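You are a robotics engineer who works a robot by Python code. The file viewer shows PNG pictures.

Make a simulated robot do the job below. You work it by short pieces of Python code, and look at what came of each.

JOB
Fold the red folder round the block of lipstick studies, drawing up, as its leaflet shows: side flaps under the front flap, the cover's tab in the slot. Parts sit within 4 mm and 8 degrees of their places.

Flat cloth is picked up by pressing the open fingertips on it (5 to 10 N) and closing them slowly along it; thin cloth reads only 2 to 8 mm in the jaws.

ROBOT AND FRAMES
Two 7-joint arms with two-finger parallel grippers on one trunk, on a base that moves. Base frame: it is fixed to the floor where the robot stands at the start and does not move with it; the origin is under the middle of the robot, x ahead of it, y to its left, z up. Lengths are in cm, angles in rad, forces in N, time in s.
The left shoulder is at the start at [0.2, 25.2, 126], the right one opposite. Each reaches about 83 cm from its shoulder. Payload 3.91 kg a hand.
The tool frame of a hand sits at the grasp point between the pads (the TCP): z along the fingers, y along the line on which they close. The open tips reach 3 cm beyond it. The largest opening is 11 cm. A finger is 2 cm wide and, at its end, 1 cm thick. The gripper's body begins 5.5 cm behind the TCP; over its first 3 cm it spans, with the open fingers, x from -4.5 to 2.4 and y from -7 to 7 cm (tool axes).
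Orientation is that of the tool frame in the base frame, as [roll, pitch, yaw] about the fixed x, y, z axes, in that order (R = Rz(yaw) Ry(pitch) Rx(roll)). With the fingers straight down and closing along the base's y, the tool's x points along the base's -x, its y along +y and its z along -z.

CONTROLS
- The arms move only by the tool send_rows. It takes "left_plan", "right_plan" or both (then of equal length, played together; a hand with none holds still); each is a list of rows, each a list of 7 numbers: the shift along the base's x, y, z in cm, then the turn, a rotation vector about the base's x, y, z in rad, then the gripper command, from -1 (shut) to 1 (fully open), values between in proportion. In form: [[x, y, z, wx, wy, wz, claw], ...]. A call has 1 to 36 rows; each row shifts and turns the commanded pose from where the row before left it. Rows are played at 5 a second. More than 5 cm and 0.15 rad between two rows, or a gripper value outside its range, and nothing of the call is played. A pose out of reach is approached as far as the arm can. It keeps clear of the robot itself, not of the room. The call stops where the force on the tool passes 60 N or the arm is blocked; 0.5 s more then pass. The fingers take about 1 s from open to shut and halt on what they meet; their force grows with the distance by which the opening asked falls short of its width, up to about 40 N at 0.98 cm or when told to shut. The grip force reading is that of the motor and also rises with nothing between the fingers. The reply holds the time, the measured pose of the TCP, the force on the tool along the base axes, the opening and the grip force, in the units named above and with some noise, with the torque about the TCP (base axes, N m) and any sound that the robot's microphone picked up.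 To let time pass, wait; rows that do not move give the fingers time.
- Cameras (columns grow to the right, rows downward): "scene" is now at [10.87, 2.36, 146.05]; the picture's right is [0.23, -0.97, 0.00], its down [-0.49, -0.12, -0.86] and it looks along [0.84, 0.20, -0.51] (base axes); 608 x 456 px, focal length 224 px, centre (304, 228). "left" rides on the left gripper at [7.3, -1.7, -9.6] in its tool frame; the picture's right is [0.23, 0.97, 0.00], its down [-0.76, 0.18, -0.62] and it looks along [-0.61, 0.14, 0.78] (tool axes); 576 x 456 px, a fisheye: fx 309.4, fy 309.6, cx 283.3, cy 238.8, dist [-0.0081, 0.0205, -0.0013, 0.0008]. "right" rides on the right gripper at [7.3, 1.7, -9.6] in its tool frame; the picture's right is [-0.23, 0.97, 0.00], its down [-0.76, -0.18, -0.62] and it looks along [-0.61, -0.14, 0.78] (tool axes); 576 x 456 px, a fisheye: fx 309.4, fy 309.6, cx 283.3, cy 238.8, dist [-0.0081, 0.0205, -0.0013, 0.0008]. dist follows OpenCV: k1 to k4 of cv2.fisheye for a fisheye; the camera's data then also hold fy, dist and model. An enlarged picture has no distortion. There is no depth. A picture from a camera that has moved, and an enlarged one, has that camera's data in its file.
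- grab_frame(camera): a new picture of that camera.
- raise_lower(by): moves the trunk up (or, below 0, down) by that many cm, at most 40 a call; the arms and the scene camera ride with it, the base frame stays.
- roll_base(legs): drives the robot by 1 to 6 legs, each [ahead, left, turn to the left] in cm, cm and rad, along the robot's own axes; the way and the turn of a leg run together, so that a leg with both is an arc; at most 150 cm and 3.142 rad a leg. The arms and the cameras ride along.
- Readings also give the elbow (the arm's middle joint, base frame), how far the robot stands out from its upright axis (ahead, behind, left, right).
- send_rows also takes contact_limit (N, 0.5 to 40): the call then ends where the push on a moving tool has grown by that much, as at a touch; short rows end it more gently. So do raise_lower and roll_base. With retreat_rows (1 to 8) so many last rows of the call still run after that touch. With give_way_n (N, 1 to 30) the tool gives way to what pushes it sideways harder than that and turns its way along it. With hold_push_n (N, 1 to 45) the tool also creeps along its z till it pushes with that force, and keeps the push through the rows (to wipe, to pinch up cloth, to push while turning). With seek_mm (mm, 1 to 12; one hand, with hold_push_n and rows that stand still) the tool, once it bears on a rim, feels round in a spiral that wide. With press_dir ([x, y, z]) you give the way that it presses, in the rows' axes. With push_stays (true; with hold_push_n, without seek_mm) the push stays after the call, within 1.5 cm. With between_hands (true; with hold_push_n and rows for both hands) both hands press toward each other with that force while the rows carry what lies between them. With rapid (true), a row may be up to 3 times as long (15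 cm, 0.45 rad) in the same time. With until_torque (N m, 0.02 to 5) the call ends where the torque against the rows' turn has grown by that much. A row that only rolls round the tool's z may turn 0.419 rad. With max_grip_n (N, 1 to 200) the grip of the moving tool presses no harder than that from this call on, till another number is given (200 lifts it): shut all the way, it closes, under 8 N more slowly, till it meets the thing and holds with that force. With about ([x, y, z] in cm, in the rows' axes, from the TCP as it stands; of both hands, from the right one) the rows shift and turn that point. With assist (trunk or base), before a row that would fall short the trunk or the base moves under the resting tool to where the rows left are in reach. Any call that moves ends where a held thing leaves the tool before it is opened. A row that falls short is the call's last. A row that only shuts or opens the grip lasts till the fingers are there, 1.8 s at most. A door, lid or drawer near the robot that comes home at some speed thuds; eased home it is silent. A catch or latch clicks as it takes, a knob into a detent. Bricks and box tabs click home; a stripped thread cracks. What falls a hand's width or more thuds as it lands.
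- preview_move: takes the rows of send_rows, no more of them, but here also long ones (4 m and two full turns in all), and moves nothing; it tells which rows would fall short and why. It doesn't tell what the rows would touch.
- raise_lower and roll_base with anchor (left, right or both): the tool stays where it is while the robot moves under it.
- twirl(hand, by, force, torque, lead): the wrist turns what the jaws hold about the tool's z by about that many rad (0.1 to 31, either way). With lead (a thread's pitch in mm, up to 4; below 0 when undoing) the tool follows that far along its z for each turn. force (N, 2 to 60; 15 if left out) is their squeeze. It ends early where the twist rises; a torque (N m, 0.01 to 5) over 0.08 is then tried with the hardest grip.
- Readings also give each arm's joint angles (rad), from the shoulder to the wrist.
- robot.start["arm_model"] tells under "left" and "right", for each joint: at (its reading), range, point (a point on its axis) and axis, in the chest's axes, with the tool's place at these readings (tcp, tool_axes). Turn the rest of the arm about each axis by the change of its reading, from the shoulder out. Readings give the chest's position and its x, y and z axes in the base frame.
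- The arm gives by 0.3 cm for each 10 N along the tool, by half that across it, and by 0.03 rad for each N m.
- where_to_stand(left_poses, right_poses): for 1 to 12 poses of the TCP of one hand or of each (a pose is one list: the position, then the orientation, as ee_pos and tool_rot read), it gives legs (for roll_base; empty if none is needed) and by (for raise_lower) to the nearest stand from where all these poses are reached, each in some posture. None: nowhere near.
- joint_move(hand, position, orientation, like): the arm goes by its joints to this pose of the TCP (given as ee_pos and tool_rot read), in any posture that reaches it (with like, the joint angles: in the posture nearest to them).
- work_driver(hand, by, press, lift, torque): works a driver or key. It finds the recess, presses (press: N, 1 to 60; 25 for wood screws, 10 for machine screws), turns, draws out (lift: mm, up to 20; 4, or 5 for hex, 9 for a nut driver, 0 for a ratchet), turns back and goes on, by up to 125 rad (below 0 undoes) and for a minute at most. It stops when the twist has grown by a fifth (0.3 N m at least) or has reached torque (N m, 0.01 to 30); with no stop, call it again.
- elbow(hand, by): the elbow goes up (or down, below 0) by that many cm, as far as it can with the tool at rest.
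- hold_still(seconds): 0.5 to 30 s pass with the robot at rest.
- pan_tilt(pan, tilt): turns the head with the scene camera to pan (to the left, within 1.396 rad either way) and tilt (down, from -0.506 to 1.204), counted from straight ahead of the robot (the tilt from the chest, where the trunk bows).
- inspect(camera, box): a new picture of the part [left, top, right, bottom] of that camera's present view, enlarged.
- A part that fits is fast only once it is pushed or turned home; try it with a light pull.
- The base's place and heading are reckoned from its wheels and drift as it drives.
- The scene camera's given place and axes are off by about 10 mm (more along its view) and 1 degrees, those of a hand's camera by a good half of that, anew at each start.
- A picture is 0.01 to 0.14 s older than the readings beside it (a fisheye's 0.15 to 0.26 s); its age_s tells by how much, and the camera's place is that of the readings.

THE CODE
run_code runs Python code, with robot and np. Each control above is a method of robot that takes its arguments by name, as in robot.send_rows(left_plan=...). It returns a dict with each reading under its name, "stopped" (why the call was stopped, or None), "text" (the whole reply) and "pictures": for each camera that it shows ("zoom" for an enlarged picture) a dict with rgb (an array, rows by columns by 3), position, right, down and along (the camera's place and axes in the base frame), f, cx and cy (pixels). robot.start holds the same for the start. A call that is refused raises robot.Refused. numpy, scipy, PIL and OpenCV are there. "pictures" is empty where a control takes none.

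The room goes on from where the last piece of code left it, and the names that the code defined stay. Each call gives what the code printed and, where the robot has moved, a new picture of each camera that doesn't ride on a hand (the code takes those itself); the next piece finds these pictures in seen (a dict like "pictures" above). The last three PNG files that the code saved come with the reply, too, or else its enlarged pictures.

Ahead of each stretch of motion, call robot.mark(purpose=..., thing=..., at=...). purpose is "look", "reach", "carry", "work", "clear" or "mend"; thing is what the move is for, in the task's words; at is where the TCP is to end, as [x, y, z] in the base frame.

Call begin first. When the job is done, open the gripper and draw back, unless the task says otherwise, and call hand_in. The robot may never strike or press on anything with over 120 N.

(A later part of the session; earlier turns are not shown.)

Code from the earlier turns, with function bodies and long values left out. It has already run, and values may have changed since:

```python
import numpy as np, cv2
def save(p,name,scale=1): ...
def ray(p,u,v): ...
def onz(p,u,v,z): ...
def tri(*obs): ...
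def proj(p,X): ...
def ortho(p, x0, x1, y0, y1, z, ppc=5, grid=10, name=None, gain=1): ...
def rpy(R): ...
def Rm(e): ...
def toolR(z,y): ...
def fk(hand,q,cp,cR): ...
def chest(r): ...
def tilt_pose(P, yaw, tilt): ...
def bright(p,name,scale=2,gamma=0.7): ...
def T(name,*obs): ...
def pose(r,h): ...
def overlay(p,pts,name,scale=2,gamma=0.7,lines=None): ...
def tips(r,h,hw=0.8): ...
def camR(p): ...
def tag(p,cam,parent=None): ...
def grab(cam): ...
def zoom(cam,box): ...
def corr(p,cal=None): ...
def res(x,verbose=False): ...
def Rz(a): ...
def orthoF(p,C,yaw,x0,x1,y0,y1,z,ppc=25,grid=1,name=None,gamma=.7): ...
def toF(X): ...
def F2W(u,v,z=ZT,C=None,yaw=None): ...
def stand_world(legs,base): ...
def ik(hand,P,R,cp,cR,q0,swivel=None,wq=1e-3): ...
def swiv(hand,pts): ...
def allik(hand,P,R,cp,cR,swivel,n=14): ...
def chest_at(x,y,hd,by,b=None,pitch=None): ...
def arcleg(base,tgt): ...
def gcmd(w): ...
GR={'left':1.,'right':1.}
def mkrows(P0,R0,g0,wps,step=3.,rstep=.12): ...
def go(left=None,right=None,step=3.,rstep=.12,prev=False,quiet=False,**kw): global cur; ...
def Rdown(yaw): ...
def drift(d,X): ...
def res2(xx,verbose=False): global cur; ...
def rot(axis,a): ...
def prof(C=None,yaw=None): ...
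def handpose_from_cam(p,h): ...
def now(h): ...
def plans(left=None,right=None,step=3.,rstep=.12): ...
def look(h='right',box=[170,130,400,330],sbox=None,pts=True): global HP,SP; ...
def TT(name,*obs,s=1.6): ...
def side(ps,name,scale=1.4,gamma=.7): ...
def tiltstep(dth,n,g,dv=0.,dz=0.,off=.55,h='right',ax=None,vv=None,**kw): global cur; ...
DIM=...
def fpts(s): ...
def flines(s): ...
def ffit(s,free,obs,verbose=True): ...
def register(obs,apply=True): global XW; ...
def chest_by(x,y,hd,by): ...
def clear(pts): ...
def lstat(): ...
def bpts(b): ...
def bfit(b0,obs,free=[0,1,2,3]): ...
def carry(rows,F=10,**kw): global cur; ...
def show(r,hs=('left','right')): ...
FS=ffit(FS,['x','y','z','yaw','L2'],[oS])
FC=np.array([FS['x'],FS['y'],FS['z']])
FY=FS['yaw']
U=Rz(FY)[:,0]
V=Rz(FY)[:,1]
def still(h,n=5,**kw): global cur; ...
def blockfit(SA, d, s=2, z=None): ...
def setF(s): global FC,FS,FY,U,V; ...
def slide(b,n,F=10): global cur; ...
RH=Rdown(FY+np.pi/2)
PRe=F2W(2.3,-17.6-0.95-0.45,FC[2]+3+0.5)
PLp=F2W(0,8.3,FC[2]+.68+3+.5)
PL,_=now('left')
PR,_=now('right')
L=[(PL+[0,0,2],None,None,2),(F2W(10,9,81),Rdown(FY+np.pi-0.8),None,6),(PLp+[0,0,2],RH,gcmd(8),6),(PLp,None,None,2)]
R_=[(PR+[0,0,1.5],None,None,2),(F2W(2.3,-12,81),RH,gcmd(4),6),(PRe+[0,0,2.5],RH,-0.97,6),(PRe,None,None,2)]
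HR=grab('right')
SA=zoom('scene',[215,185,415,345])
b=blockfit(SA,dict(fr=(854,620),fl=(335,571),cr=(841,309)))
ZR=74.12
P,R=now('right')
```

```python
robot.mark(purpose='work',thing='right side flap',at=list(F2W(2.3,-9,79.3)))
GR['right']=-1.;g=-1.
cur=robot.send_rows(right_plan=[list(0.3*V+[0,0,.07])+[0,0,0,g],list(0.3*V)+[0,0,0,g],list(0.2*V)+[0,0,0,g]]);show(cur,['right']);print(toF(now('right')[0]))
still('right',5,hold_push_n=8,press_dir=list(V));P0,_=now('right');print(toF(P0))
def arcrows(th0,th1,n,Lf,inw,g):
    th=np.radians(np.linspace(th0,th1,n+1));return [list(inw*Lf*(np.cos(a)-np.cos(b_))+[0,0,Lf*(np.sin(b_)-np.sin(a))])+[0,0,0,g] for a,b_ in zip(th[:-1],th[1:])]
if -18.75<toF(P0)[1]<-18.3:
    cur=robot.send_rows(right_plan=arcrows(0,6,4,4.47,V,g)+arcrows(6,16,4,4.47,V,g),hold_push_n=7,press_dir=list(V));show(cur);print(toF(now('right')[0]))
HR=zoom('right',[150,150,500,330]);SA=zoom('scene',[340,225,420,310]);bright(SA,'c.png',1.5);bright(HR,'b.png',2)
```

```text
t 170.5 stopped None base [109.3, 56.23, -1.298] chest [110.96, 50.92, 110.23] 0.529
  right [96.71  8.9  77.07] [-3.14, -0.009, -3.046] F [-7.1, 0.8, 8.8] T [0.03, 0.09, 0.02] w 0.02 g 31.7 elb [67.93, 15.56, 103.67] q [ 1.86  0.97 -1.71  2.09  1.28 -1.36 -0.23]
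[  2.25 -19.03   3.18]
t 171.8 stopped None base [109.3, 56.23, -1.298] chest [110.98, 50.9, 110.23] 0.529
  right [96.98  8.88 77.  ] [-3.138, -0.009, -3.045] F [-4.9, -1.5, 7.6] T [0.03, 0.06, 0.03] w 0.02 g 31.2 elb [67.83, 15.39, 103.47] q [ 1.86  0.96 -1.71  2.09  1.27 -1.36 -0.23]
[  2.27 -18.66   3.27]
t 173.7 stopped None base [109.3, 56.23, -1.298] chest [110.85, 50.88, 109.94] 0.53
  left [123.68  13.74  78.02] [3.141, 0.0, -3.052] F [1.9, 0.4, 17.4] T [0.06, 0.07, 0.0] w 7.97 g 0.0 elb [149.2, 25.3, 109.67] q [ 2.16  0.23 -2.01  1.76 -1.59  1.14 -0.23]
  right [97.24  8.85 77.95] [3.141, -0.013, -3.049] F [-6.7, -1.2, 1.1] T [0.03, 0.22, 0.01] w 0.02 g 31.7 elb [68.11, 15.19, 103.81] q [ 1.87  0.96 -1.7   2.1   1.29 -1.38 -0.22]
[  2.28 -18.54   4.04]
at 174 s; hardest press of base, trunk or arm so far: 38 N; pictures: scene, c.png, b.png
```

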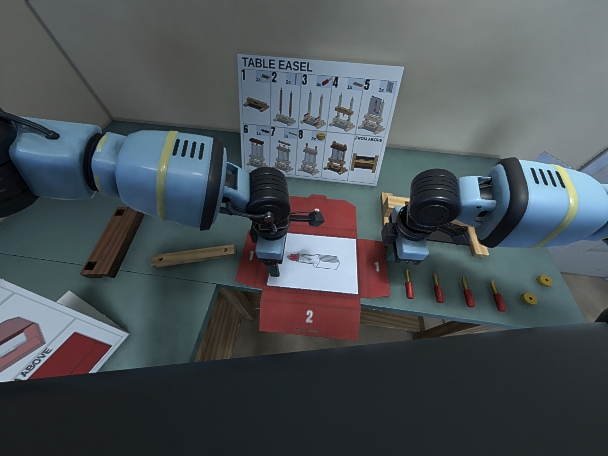

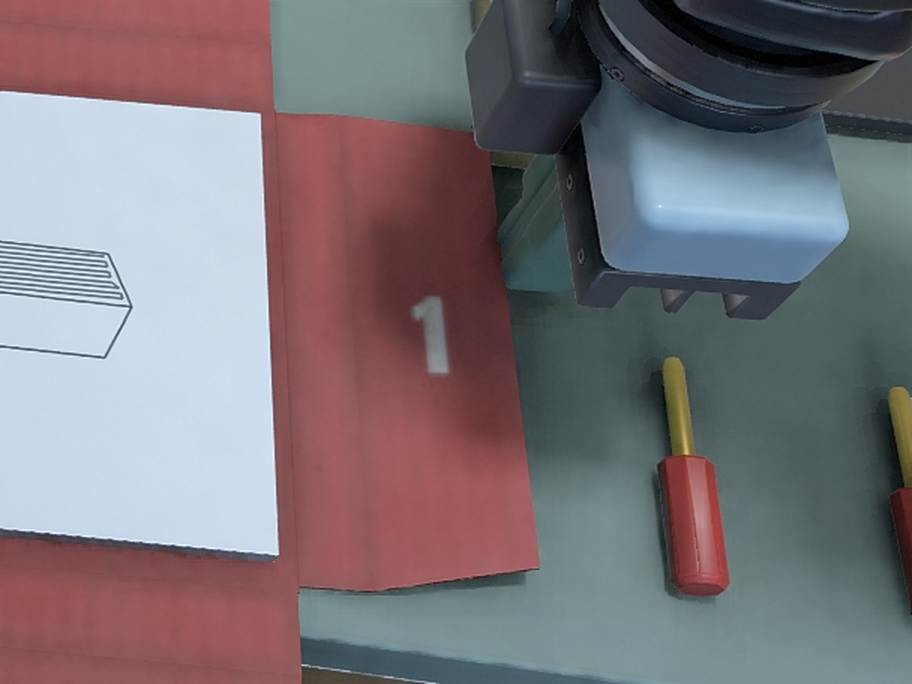

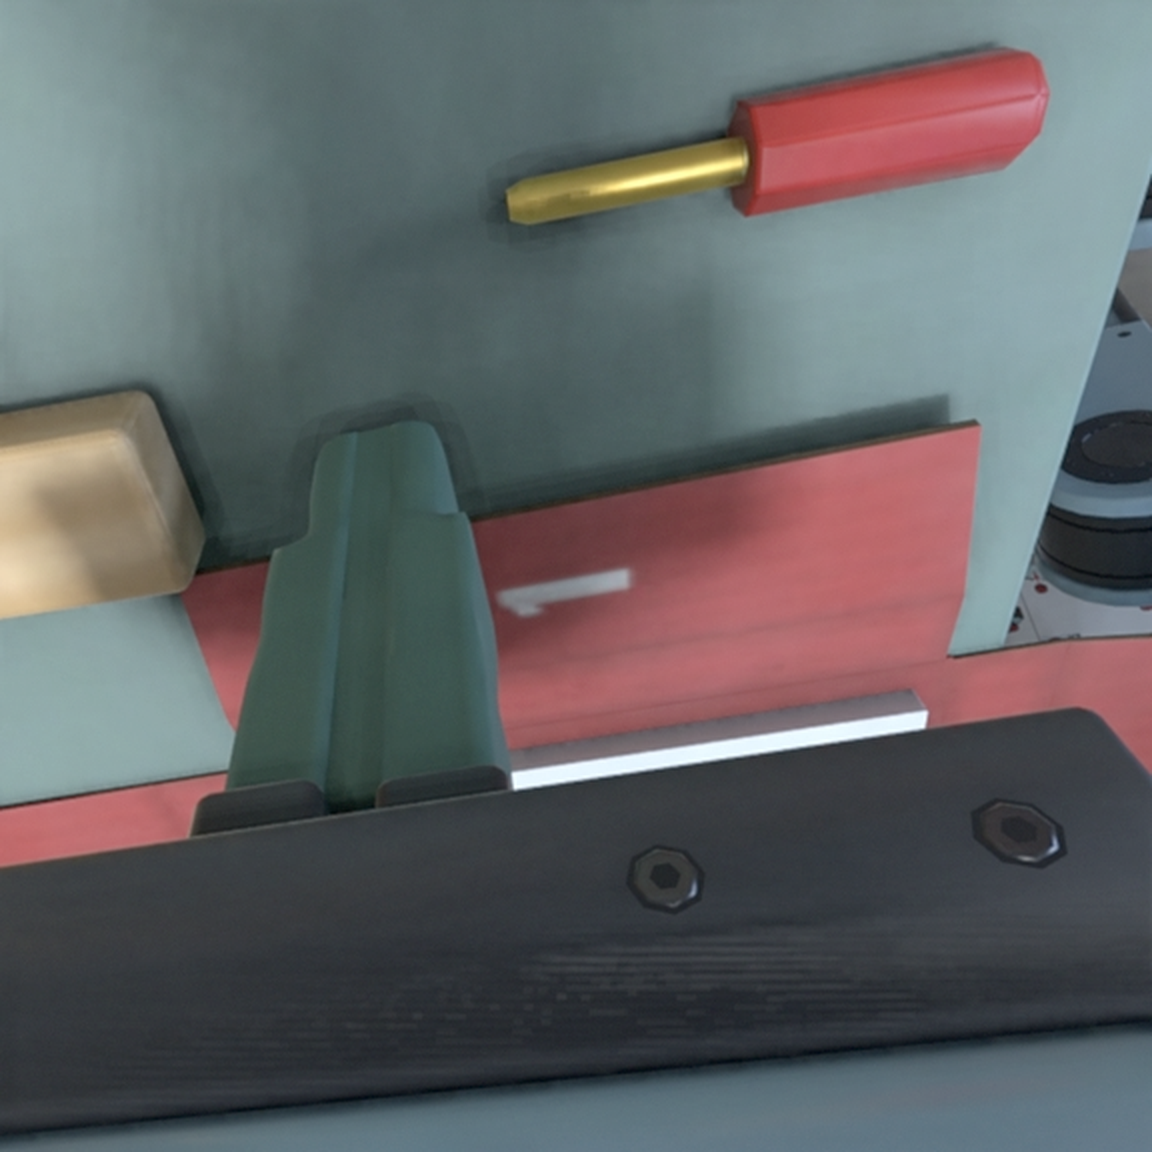

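```python
cur=robot.send_rows(right_plan=arcrows(11,50,12,4.47,V,g),hold_push_n=5.5,press_dir=list(V));show(cur);print(toF(now('right')[0]))
HR=zoom('right',[150,150,500,330]);SA=zoom('scene',[330,225,410,310]);bright(SA,'c.png',1.5);bright(HR,'b.png',1.5)
```

```text
t 176.5 stopped None base [109.3, 56.23, -1.298] chest [110.87, 50.89, 109.94] 0.53
  left [123.68  13.74  78.02] [3.141, 0.0, -3.052] F [1.6, 0.0, 18.3] T [0.08, 0.02, -0.03] w 7.97 g 0.1 elb [149.2, 25.3, 109.67] q [ 2.16  0.23 -2.01  1.76 -1.59  1.14 -0.23]
  right [98.24  8.97 80.58] [3.141, -0.01, -3.048] F [-4.6, -1.3, 1.8] T [-0.01, 0.08, -0.02] w 0.02 g 31.1 elb [68.72, 15.05, 104.51] q [ 1.91  0.95 -1.66  2.12  1.34 -1.43 -0.2 ]
[  2.33 -17.6    6.56]
at 176 s; hardest press of base, trunk or arm so far: 38 N; pictures: scene, c.png, b.png
```

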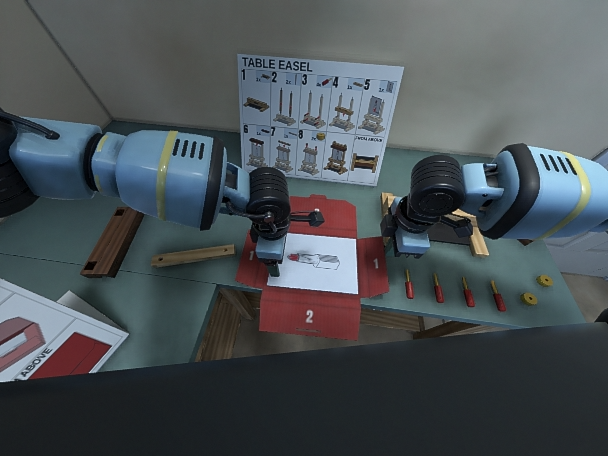

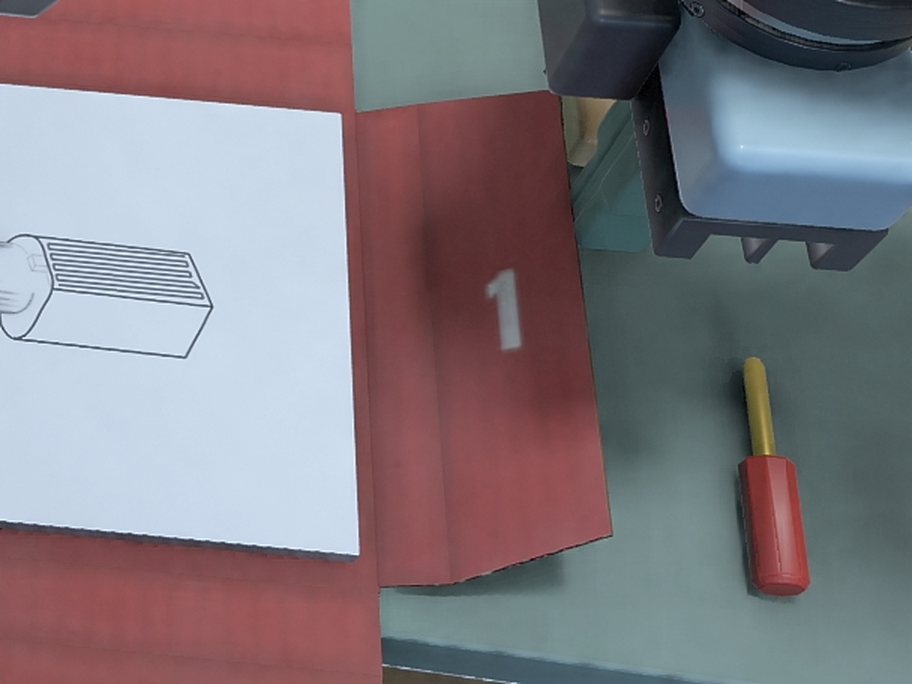

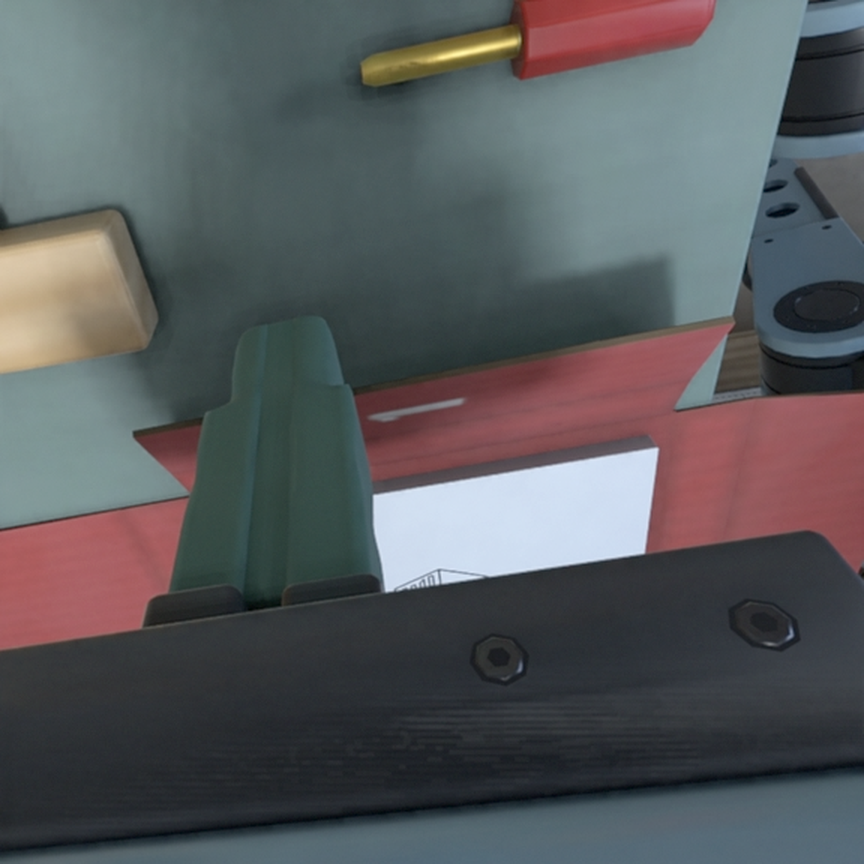

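```python
import inspect as _i
print(FS)
SA=zoom('scene',[215,185,415,345]); bright(SA,'a.png',2)
SB=zoom('scene',[330,225,410,310]); bright(SB,'b.png',1.5)
pr=grab('right'); bright(pr,'c.png',1.5)
```

```text
{'x': 115.32017407909132, 'y': 12.987354487476184, 'z': 73.9074497505101, 'yaw': -1.479219630199037, 'L1': -0.006186089522158958, 'L2': 0.3432282407404692, 'R1': 0, 'R2': 0, 'F1': 0, 'F2': 0, 'C1': 0, 'C2': 0, 'C3': 0}
at 176 s; hardest press of base, trunk or arm so far: 38 N; pictures: a.png, b.png, c.png
```

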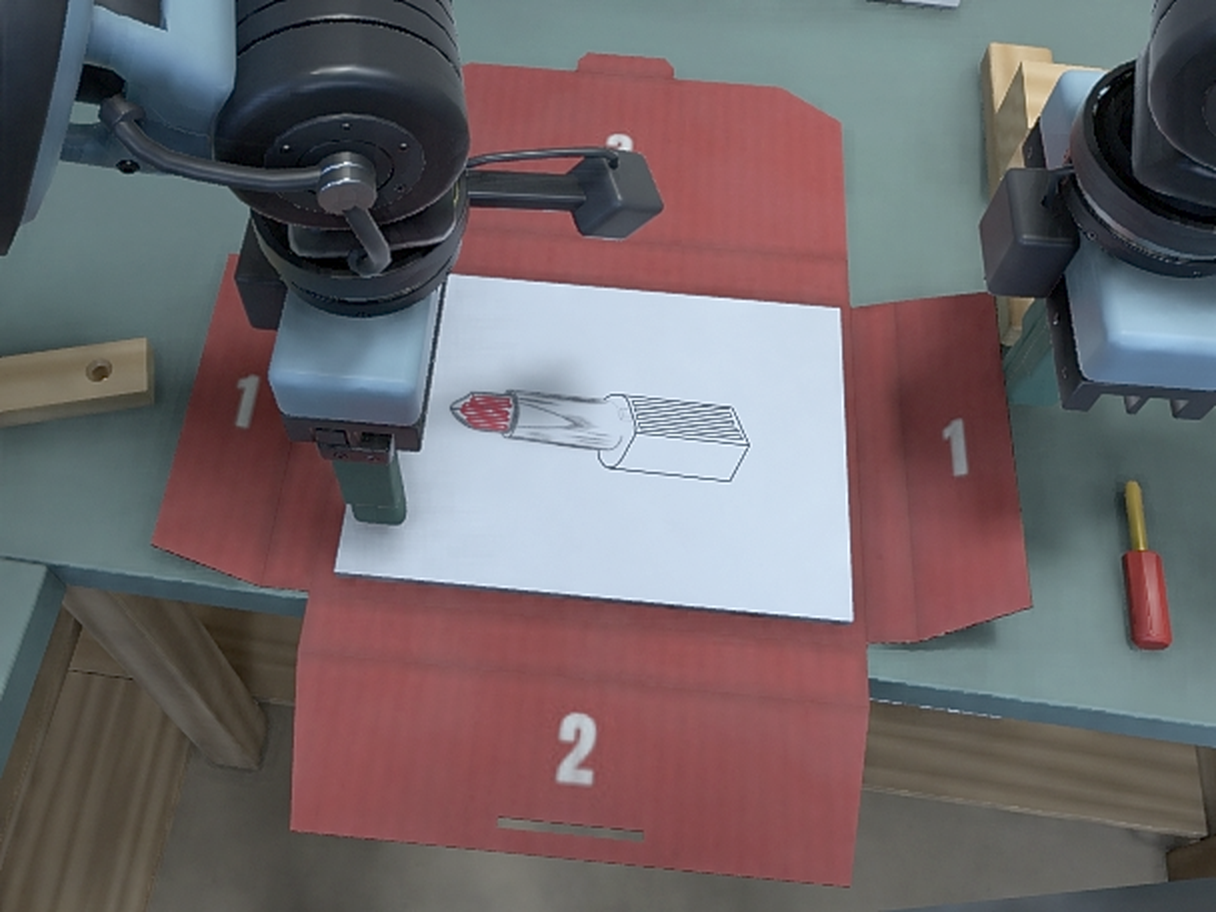

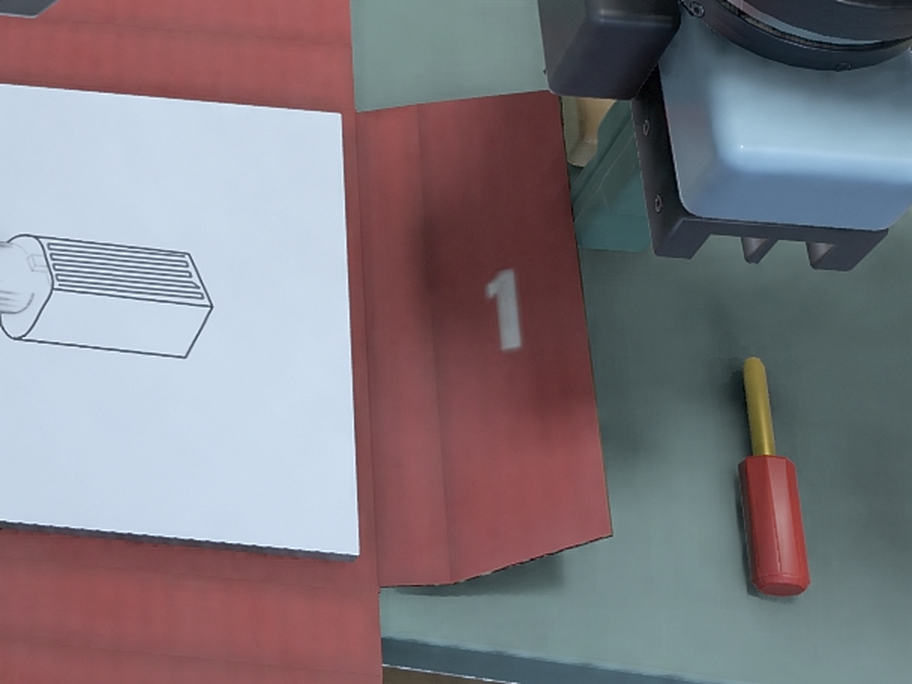

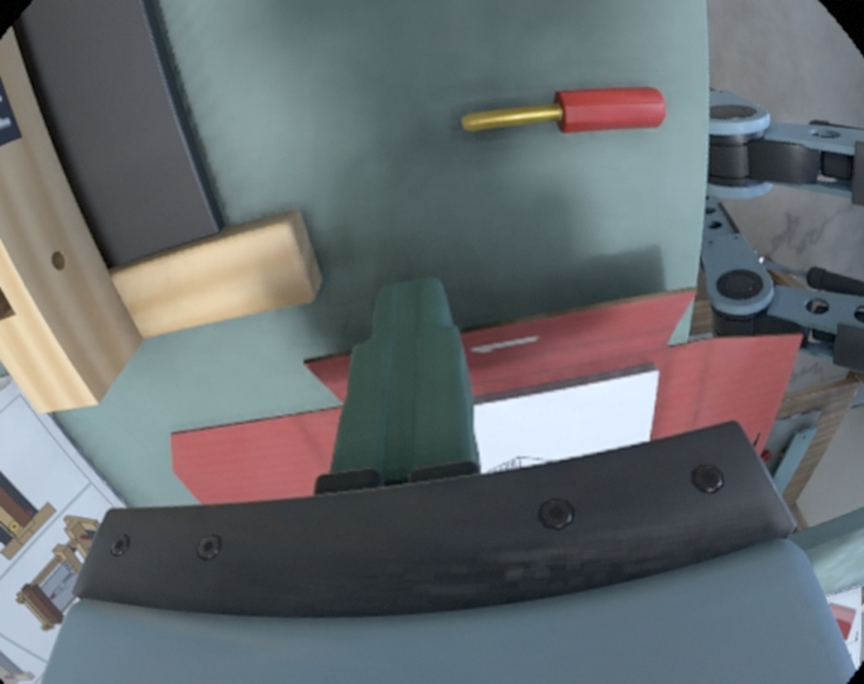

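```python
obs=[(SB,1.5,dict(nRf=(380,587),Rhf=(447,584),Ref=(612,535),nRc=(357,113),Rhc=(418,106),Rec=(550,90)))]
t=ffit(FS,['x','y','R1','R2'],obs)
t=ffit(FS,['R1','R2'],obs)
t=ffit(FS,['R1','R2'],obs+[(pr,1.5,dict(Ref=(695,290),Rec=(305,361)))])
o=fpts(t);print(toF(o['Ref']),toF(o['Rhf']))
print(cur['text'])
for h in ('left','right'):
    P,R=now(h);print(h,P,toF(P),np.round(R,3))
print(DIM)
```

```text
{'x': 115.44, 'y': 13.09, 'R1': 25.1, 'R2': 14.8} res [-2.  2.  5. -0. -2. -1. -3.  0. -2.  0.  5. -1.]
{'R1': 16.2, 'R2': 27.1} res [ 3. -1. 10.  1. -1. -3.  1. -2.  3.  3.  5. -2.]
{'R1': 13.7, 'R2': 28.9} res [ 3. -1. 10.  2. -1. -1.  1. -2.  3.  4.  6.  1. -6.  2. -7.  4.]
[ -6.85 -16.35   3.5 ] [ -7.63 -13.06   0.47]
t: 176.5
left_ee_pos: [123.68, 13.74, 78.02]
left_tool_rot: [3.141, 0.0, -3.052]
left_contact_force: [1.6, 0.0, 18.3]
left_still pressing with: 18
left_wrist_torque: [0.08, 0.02, -0.03]
left_gripper_width: 7.97
left_grasp_force: 0.1
left_joint angles: [2.159, 0.227, -2.012, 1.758, -1.593, 1.141, -0.23]
left_elbow: [149.2, 25.3, 109.67]
right_ee_pos: [98.24, 8.97, 80.58]
right_tool_rot: [3.141, -0.01, -3.048]
right_contact_force: [-4.6, -1.3, 1.8]
right_wrist_torque: [-0.01, 0.08, -0.02]
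right_gripper_width: 0.02
right_grasp_force: 31.1
right_joint angles: [1.909, 0.946, -1.66, 2.121, 1.344, -1.431, -0.199]
right_elbow: [68.72, 15.05, 104.51]
right joints allow a turn about the tool's z of: [3.142, -2.793]
trunk travel left (down, up): [-35.4, 16.0]
robot x, y, heading: [109.3, 56.23, -1.298]
stands out: [50.5, 30.6, 36.6, 57.1]
chest position: [110.87, 50.89, 109.94]
chest axes: [[0.2308, -0.8316, -0.5052], [0.9636, 0.2673, 0.0002], [0.1349, -0.4868, 0.863]]
head pan, tilt: [-0.099, 1.0]
hardest press of base, trunk or arm so far: 38 N
stops so far: 1
left [123.78  13.89  77.98] [-0.12  8.51  4.08] [[-1.   -0.09  0.  ]
 [-0.09  1.   -0.  ]
 [-0.   -0.   -1.  ]]
right [98.    9.05 80.47] [  2.33 -17.6    6.56] [[-0.99 -0.1  -0.01]
 [-0.1   0.99  0.  ]
 [ 0.01  0.   -1.  ]]
{'bu': 7.68, 'bv': 11.12, 'sw': 2.0, 'sf': 4.47, 'su': 6.85, 'fw': 2.35, 'ff': 6.37, 'fv': 9.97, 'slot': 5.3, 'cw': 2.62, 'cf': 10.1, 'cf0': 8.1, 'cv': 8.1, 'tab': 1.36}
at 176 s; hardest press of base, trunk or arm so far: 38 N; pictures: none, as the robot has not moved
```

```python
def cpR(r,z,u=2.33): return F2W(u,-(11.12+r+.95),ZR+3+z)
robot.mark(purpose='work',thing='right side flap',at=list(map(float,cpR(-3.3,2.15))))
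r=go(right=[(cpR(4.7,3.4),RH,-1,2),(cpR(3.3,3.7),RH,-1,3),(cpR(1.6,3.95),RH,-1,3)],contact_limit=12)
SA=zoom('scene',[215,185,415,345]); bright(SA,'a.png',2)
SB=zoom('scene',[330,225,410,310]); bright(SB,'b.png',1.5)
pr=grab('right'); bright(pr,'c.png',1.5)
print(toF(now('right')[0]))
```

```text
t 179.1 stopped None base [109.3, 56.23, -1.298] chest [110.89, 50.88, 109.94] 0.53
  right [102.3    9.36  80.99] [3.141, -0.001, -3.055] F [-1.9, 0.8, 0.4] T [0.03, -0.01, 0.03] w 0.02 g 30.8 elb [71.8, 13.3, 104.14] q [ 1.91  0.83 -1.64  2.09  1.35 -1.46 -0.11]
[  2.24 -13.4    7.11]
at 179 s; hardest press of base, trunk or arm so far: 38 N; pictures: scene, a.png, b.png, c.png
```

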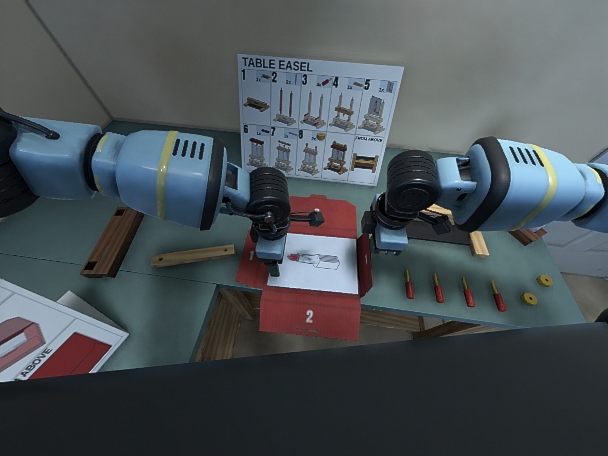

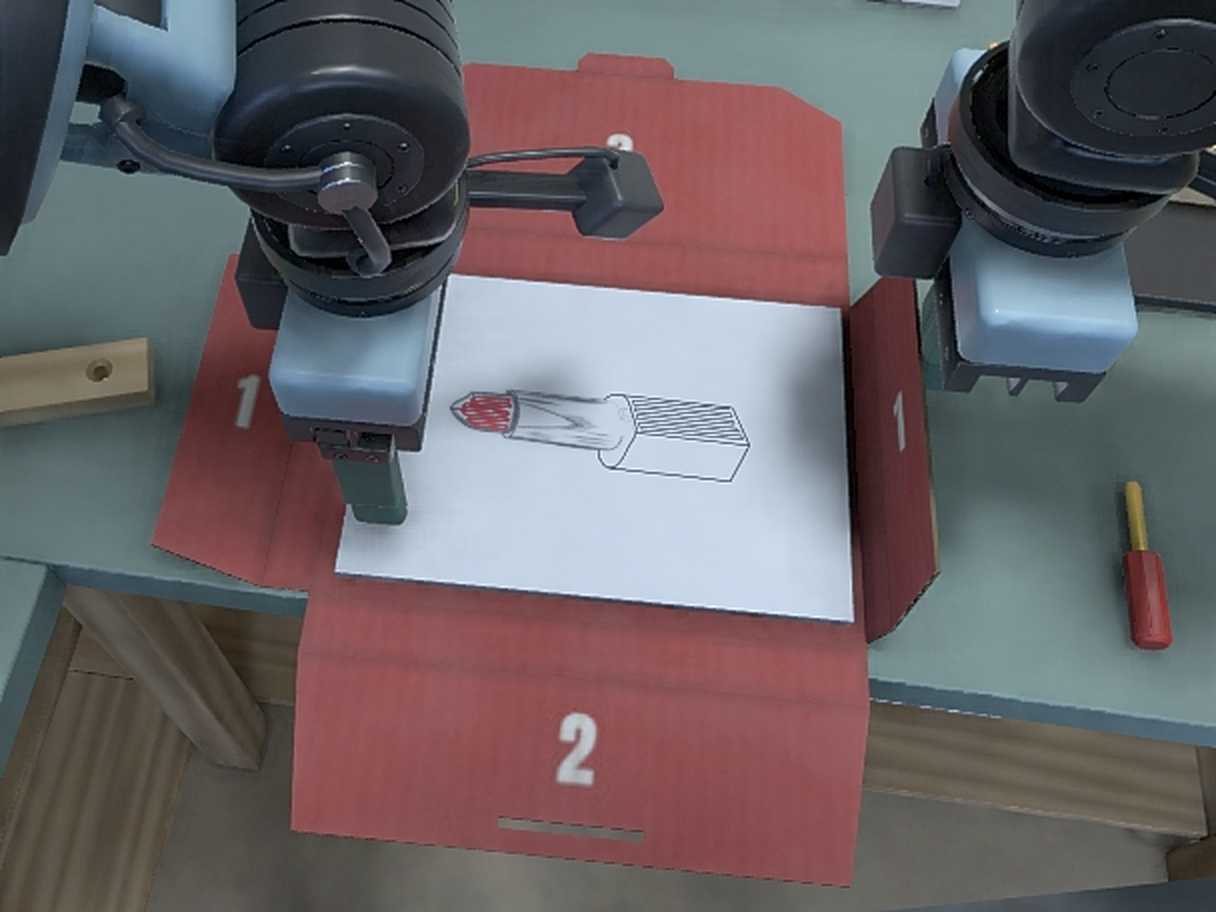

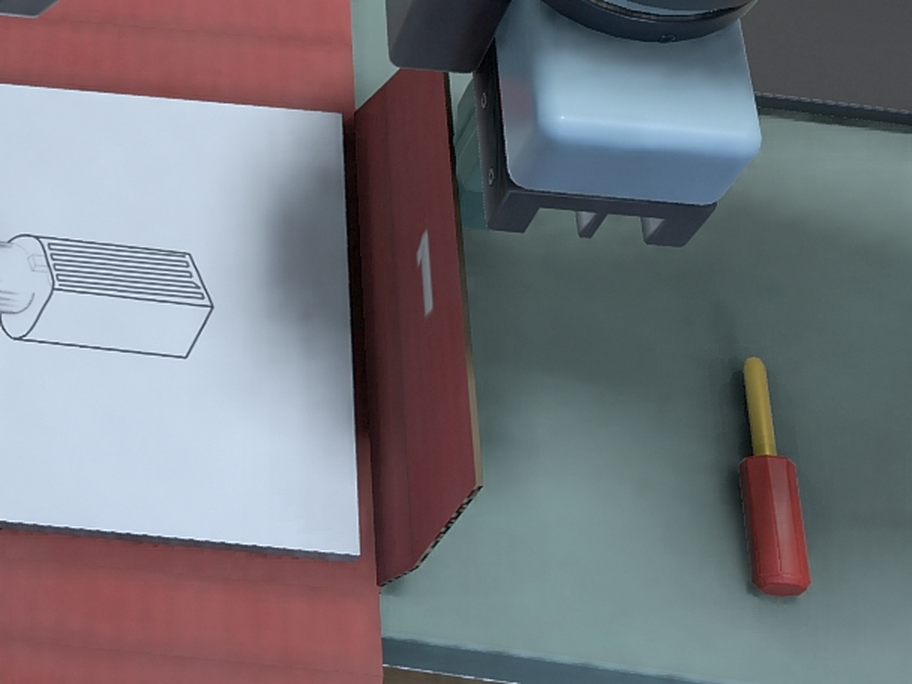

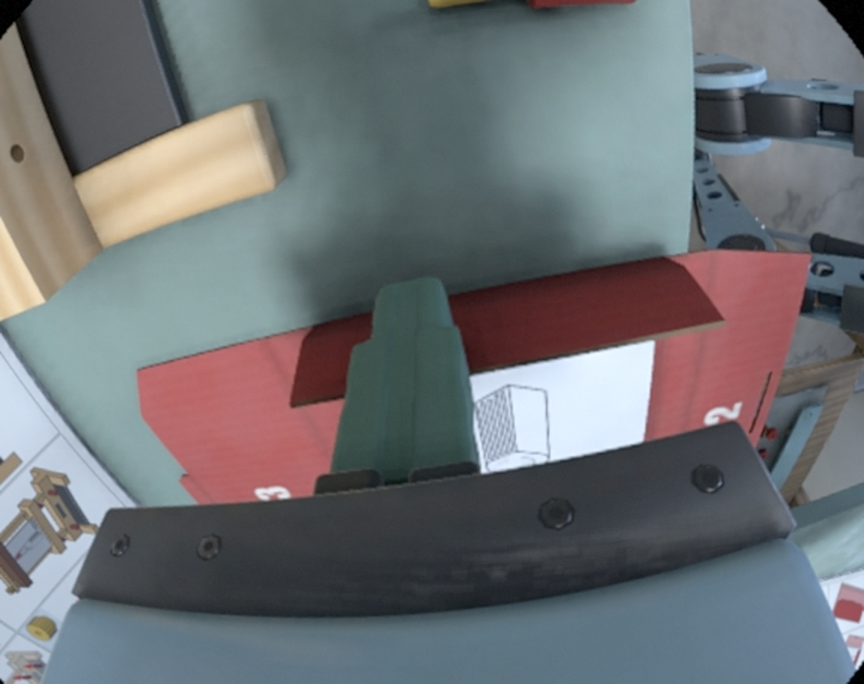

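```python
obs=[(SB,1.5,dict(nRf=(380,586),Rhf=(416,568),Ref=(480,487))),(pr,1.5,dict(Ref=(724,322),Rec=(291,406),Rhf=(668,258),Rhc=(301,329)))]
t=ffit(FS,['R1','R2'],obs)
r=go(right=[(cpR(-0.2,4.1),RH,-1,3),(cpR(-1.85,3.5),RH,-1,3),(cpR(-2.7,2.7),RH,-1,3)],contact_limit=12)
SA=zoom('scene',[215,185,415,345]); bright(SA,'a.png',2)
SB=zoom('scene',[320,225,400,310]); bright(SB,'b.png',1.5)
pr=grab('right'); bright(pr,'c.png',1.5)
print(toF(now('right')[0]))
```

```text
{'R1': 66.7, 'R2': 19.7} res [  3.  -0.  12.  -1.   2.  -3.  -6.   3. -11.   3.  10.   4.  -8.   9.]
t 181.4 stopped None base [109.3, 56.24, -1.298] chest [110.88, 50.9, 109.94] 0.529
  right [106.26   9.75  80.07] [3.14, -0.001, -3.049] F [-2.5, 2.0, 2.6] T [0.04, 0.06, -0.01] w 0.02 g 31.2 elb [75.83, 11.78, 103.07] q [ 1.88  0.7  -1.63  2.02  1.33 -1.46 -0.07]
[ 2.41 -9.45  6.15]
at 181 s; hardest press of base, trunk or arm so far: 38 N; pictures: scene, a.png, b.png, c.png
```

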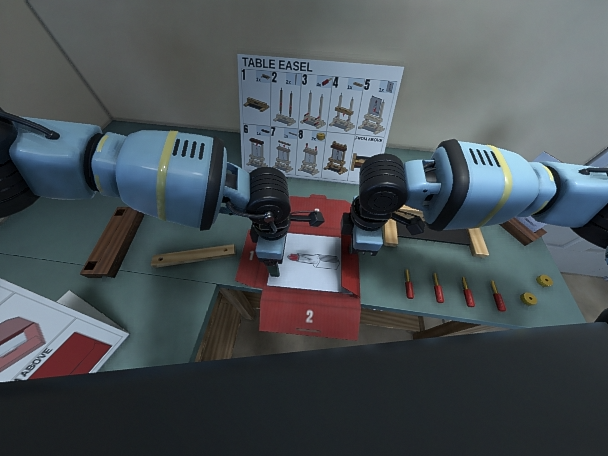

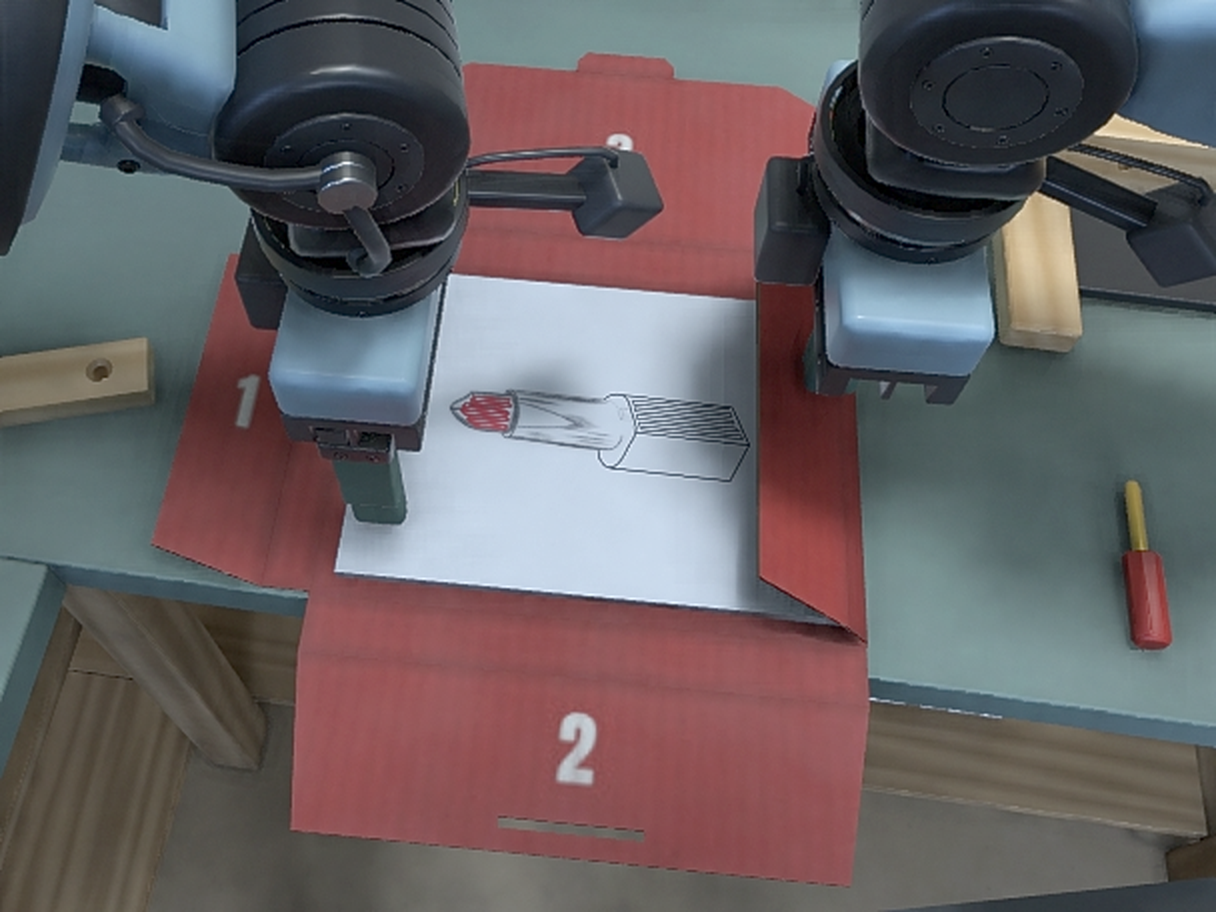

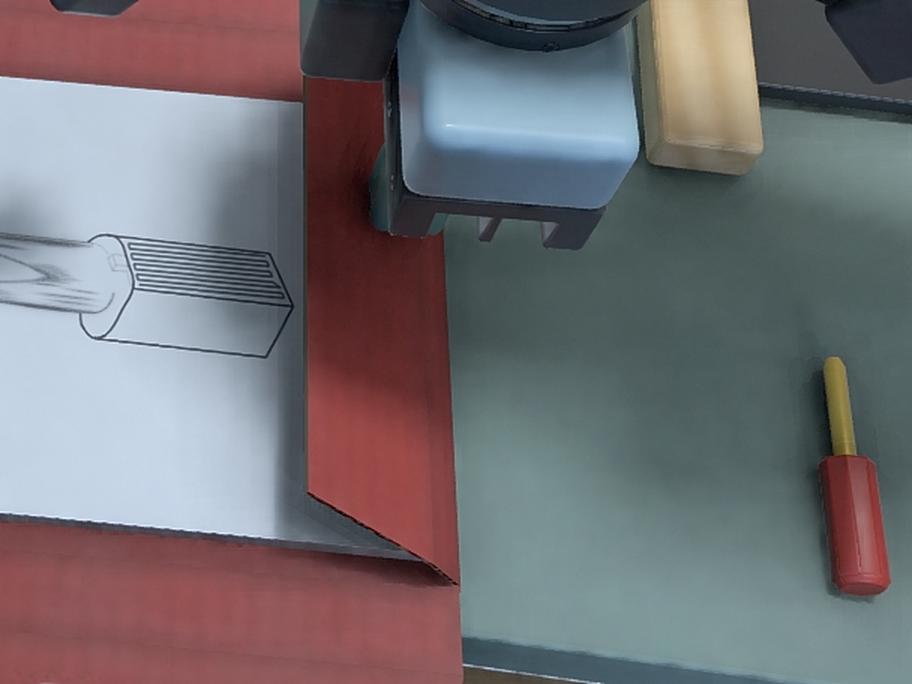

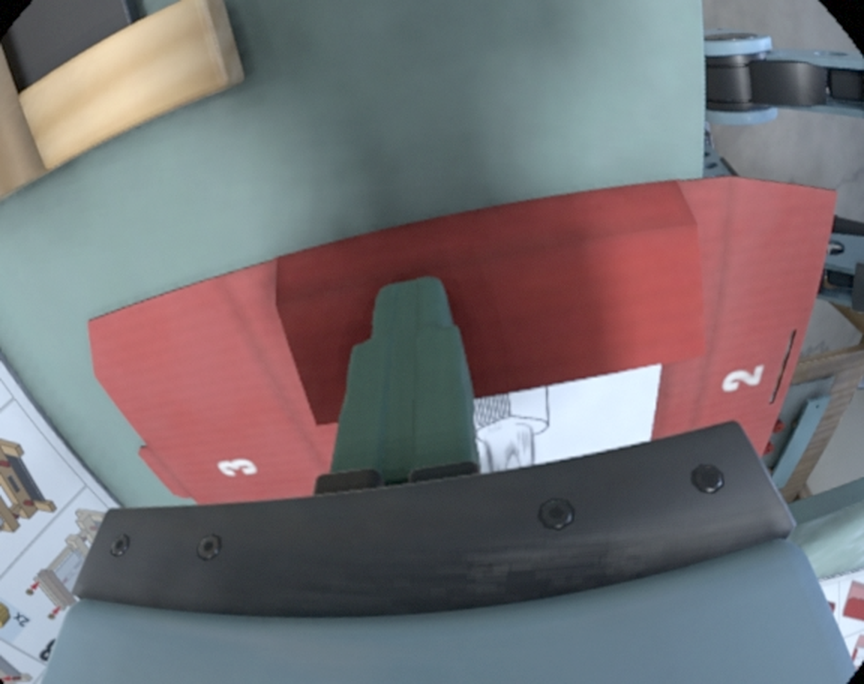

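```python
obs=[(SB,1.5,dict(nRf=(459,585),Ref=(308,492))),(pr,1.5,dict(Ref=(705,356),Rec=(316,425),Rhf=(696,225),Rhc=(277,303),nRf=(678,182),nRc=(277,259)))]
t=dict(FS);t['R1']=1.8;t['R2']=.6
t=ffit(t,['R1','R2'],obs)
t2=ffit(t,['x','y','z','R1','R2'],obs[1:])
o=fpts(t);print(toF(o['Ref']),toF(o['Rhf']))
overlay(corr(SB),[],'b.png',scale=1.5,lines=flines(t))
ZB=zoom('scene',[335,280,365,303]); bright(ZB,'a.png',1.5)
pl=grab('left'); bright(pl,'c.png',1.5)
```

```text
{'R1': 130.2, 'R2': 13.4} res [ 4.  0.  2. -2. -7. -1. -1.  0. -4.  1. -4.  4. -4. -4. -7. -1.]
{'x': 115.5, 'y': 13.19, 'z': 73.77, 'R1': 122.1, 'R2': 18.7} res [ 0. -2.  1.  1.  1. -0. -0.  2. -1. -1. -0.  0.]
[-6.85 -6.23  4.17] [-7.63 -9.83  1.53]
at 181 s; hardest press of base, trunk or arm so far: 38 N; pictures: b.png, a.png, c.png
```

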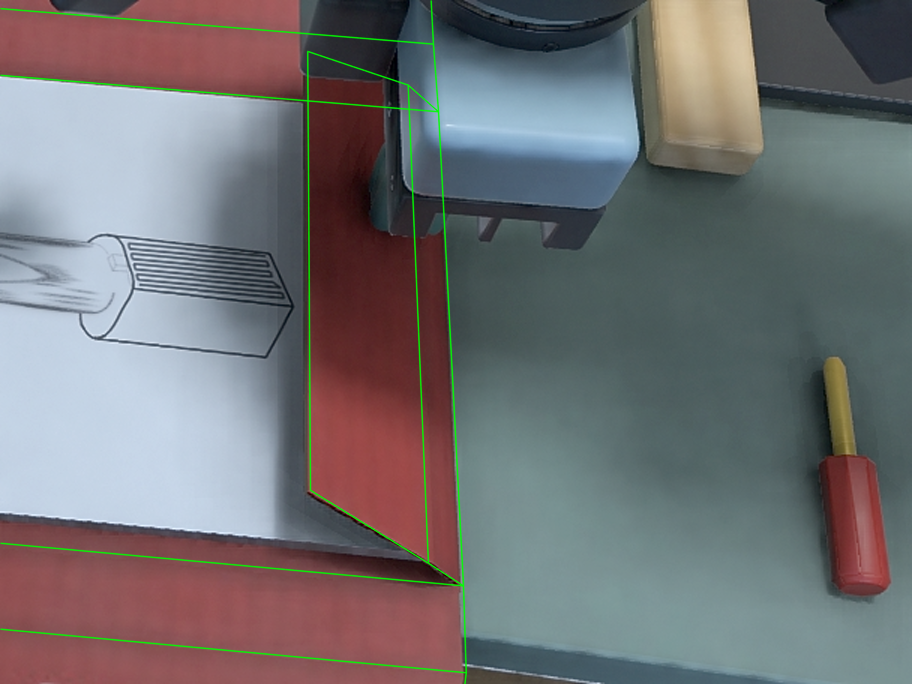

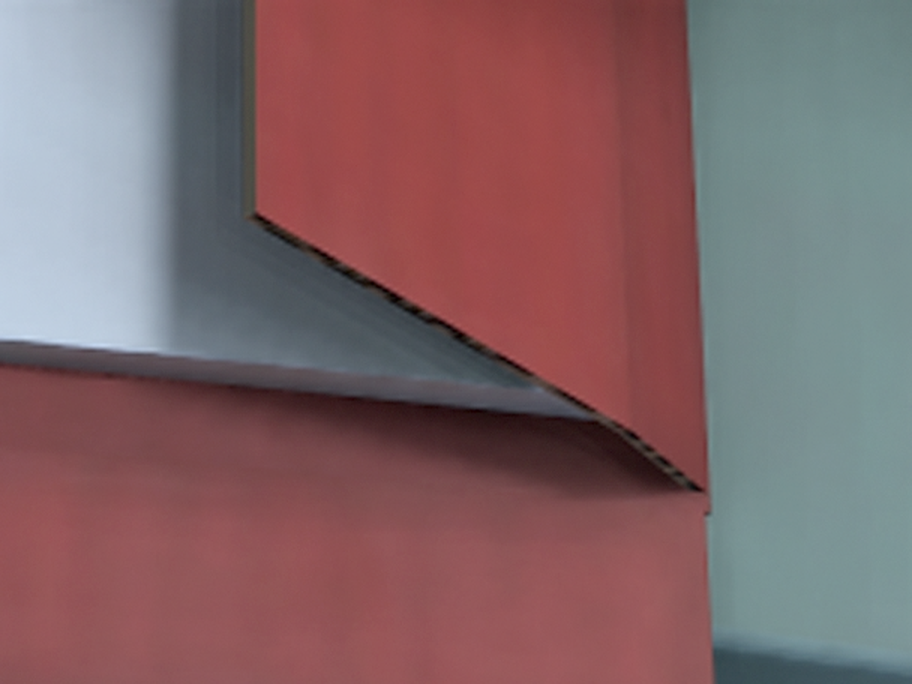

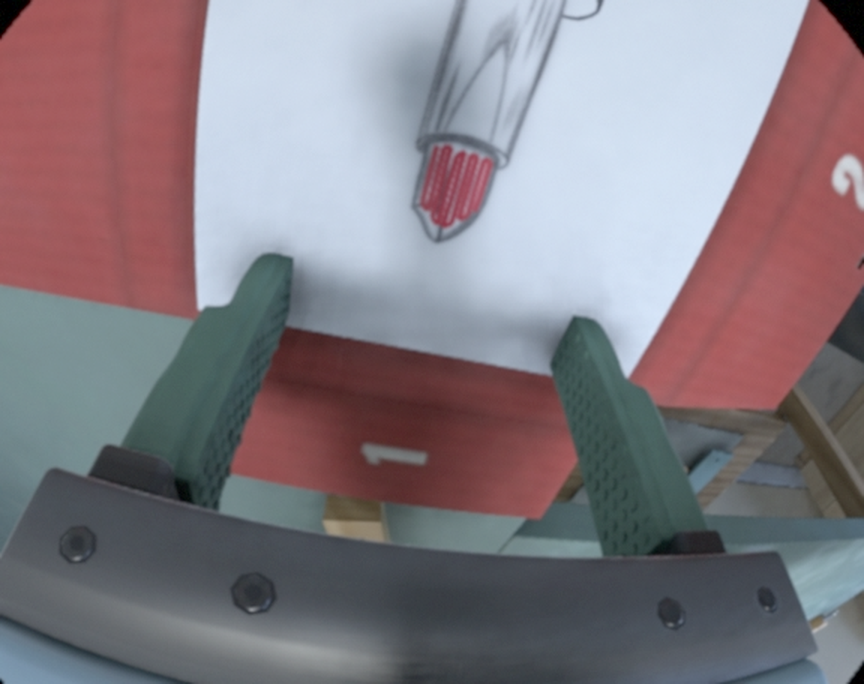

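```python
RT=rot(U,.26)@RH
def tipR(r,z,R,cx,u=2.33): return F2W(u,-(11.12+r),ZR+z)-R@np.array([cx,0,3.])
w=[(tipR(-4.2,2.9,rot(U,.14)@RH,-.95),rot(U,.14)@RH,-1,3),(tipR(-3.9,2.2,RT,.95),RT,-1,3),(tipR(-4.25,1.35,RT,.95),RT,-1,3)]
for a in w: print(toF(a[0]))
go(right=w,prev=True)
```

```text
[ 2.33 -8.28  5.95]
[ 2.33 -7.07  5.56]
[ 2.33 -6.72  4.71]
every row is in reach
at 181 s; hardest press of base, trunk or arm so far: 38 N; pictures: scene
```

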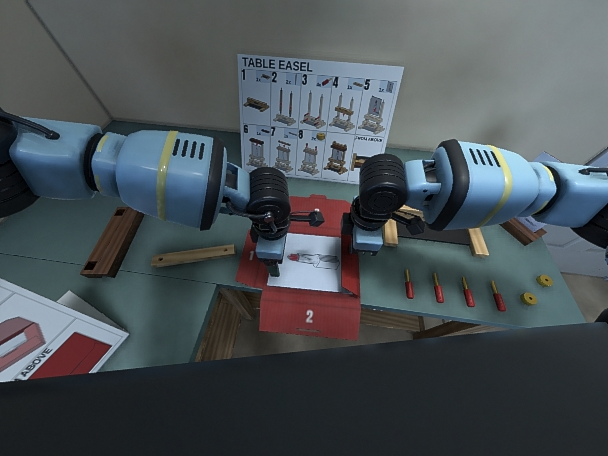

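```python
robot.mark(purpose='work',thing='right side flap',at=list(map(float,w[-1][0])))
r=go(right=w,contact_limit=10)
show(r,['left'])
SA=zoom('scene',[215,185,415,345]); bright(SA,'a.png',2)
SB=zoom('scene',[320,225,400,310]); bright(SB,'b.png',1.5)
pr=grab('right'); bright(pr,'c.png',1.5)
print(toF(now('right')[0]))
```

```text
t 183.7 stopped None base [109.3, 56.23, -1.298] chest [111.04, 50.82, 109.96] 0.531
  right [108.97   9.9   78.39] [-3.141, 0.258, -3.055] F [-0.2, 0.5, 3.1] T [-0.02, 0.03, -0.02] w 0.02 g 30.5 elb [73.7, 12.74, 101.14] q [ 1.8   0.76 -1.59  2.03  1.3  -1.2  -0.11]
t 183.7 stopped None base [109.3, 56.23, -1.298] chest [111.04, 50.82, 109.96] 0.531
  left [123.68  13.74  78.02] [3.14, 0.002, -3.051] F [1.0, -0.1, 17.3] T [0.09, 0.06, 0.0] w 7.97 g 0.1 elb [149.2, 25.3, 109.67] q [ 2.16  0.23 -2.01  1.76 -1.59  1.14 -0.23]
[ 2.29 -6.71  4.56]
at 184 s; hardest press of base, trunk or arm so far: 38 N; pictures: scene, a.png, b.png, c.png
```

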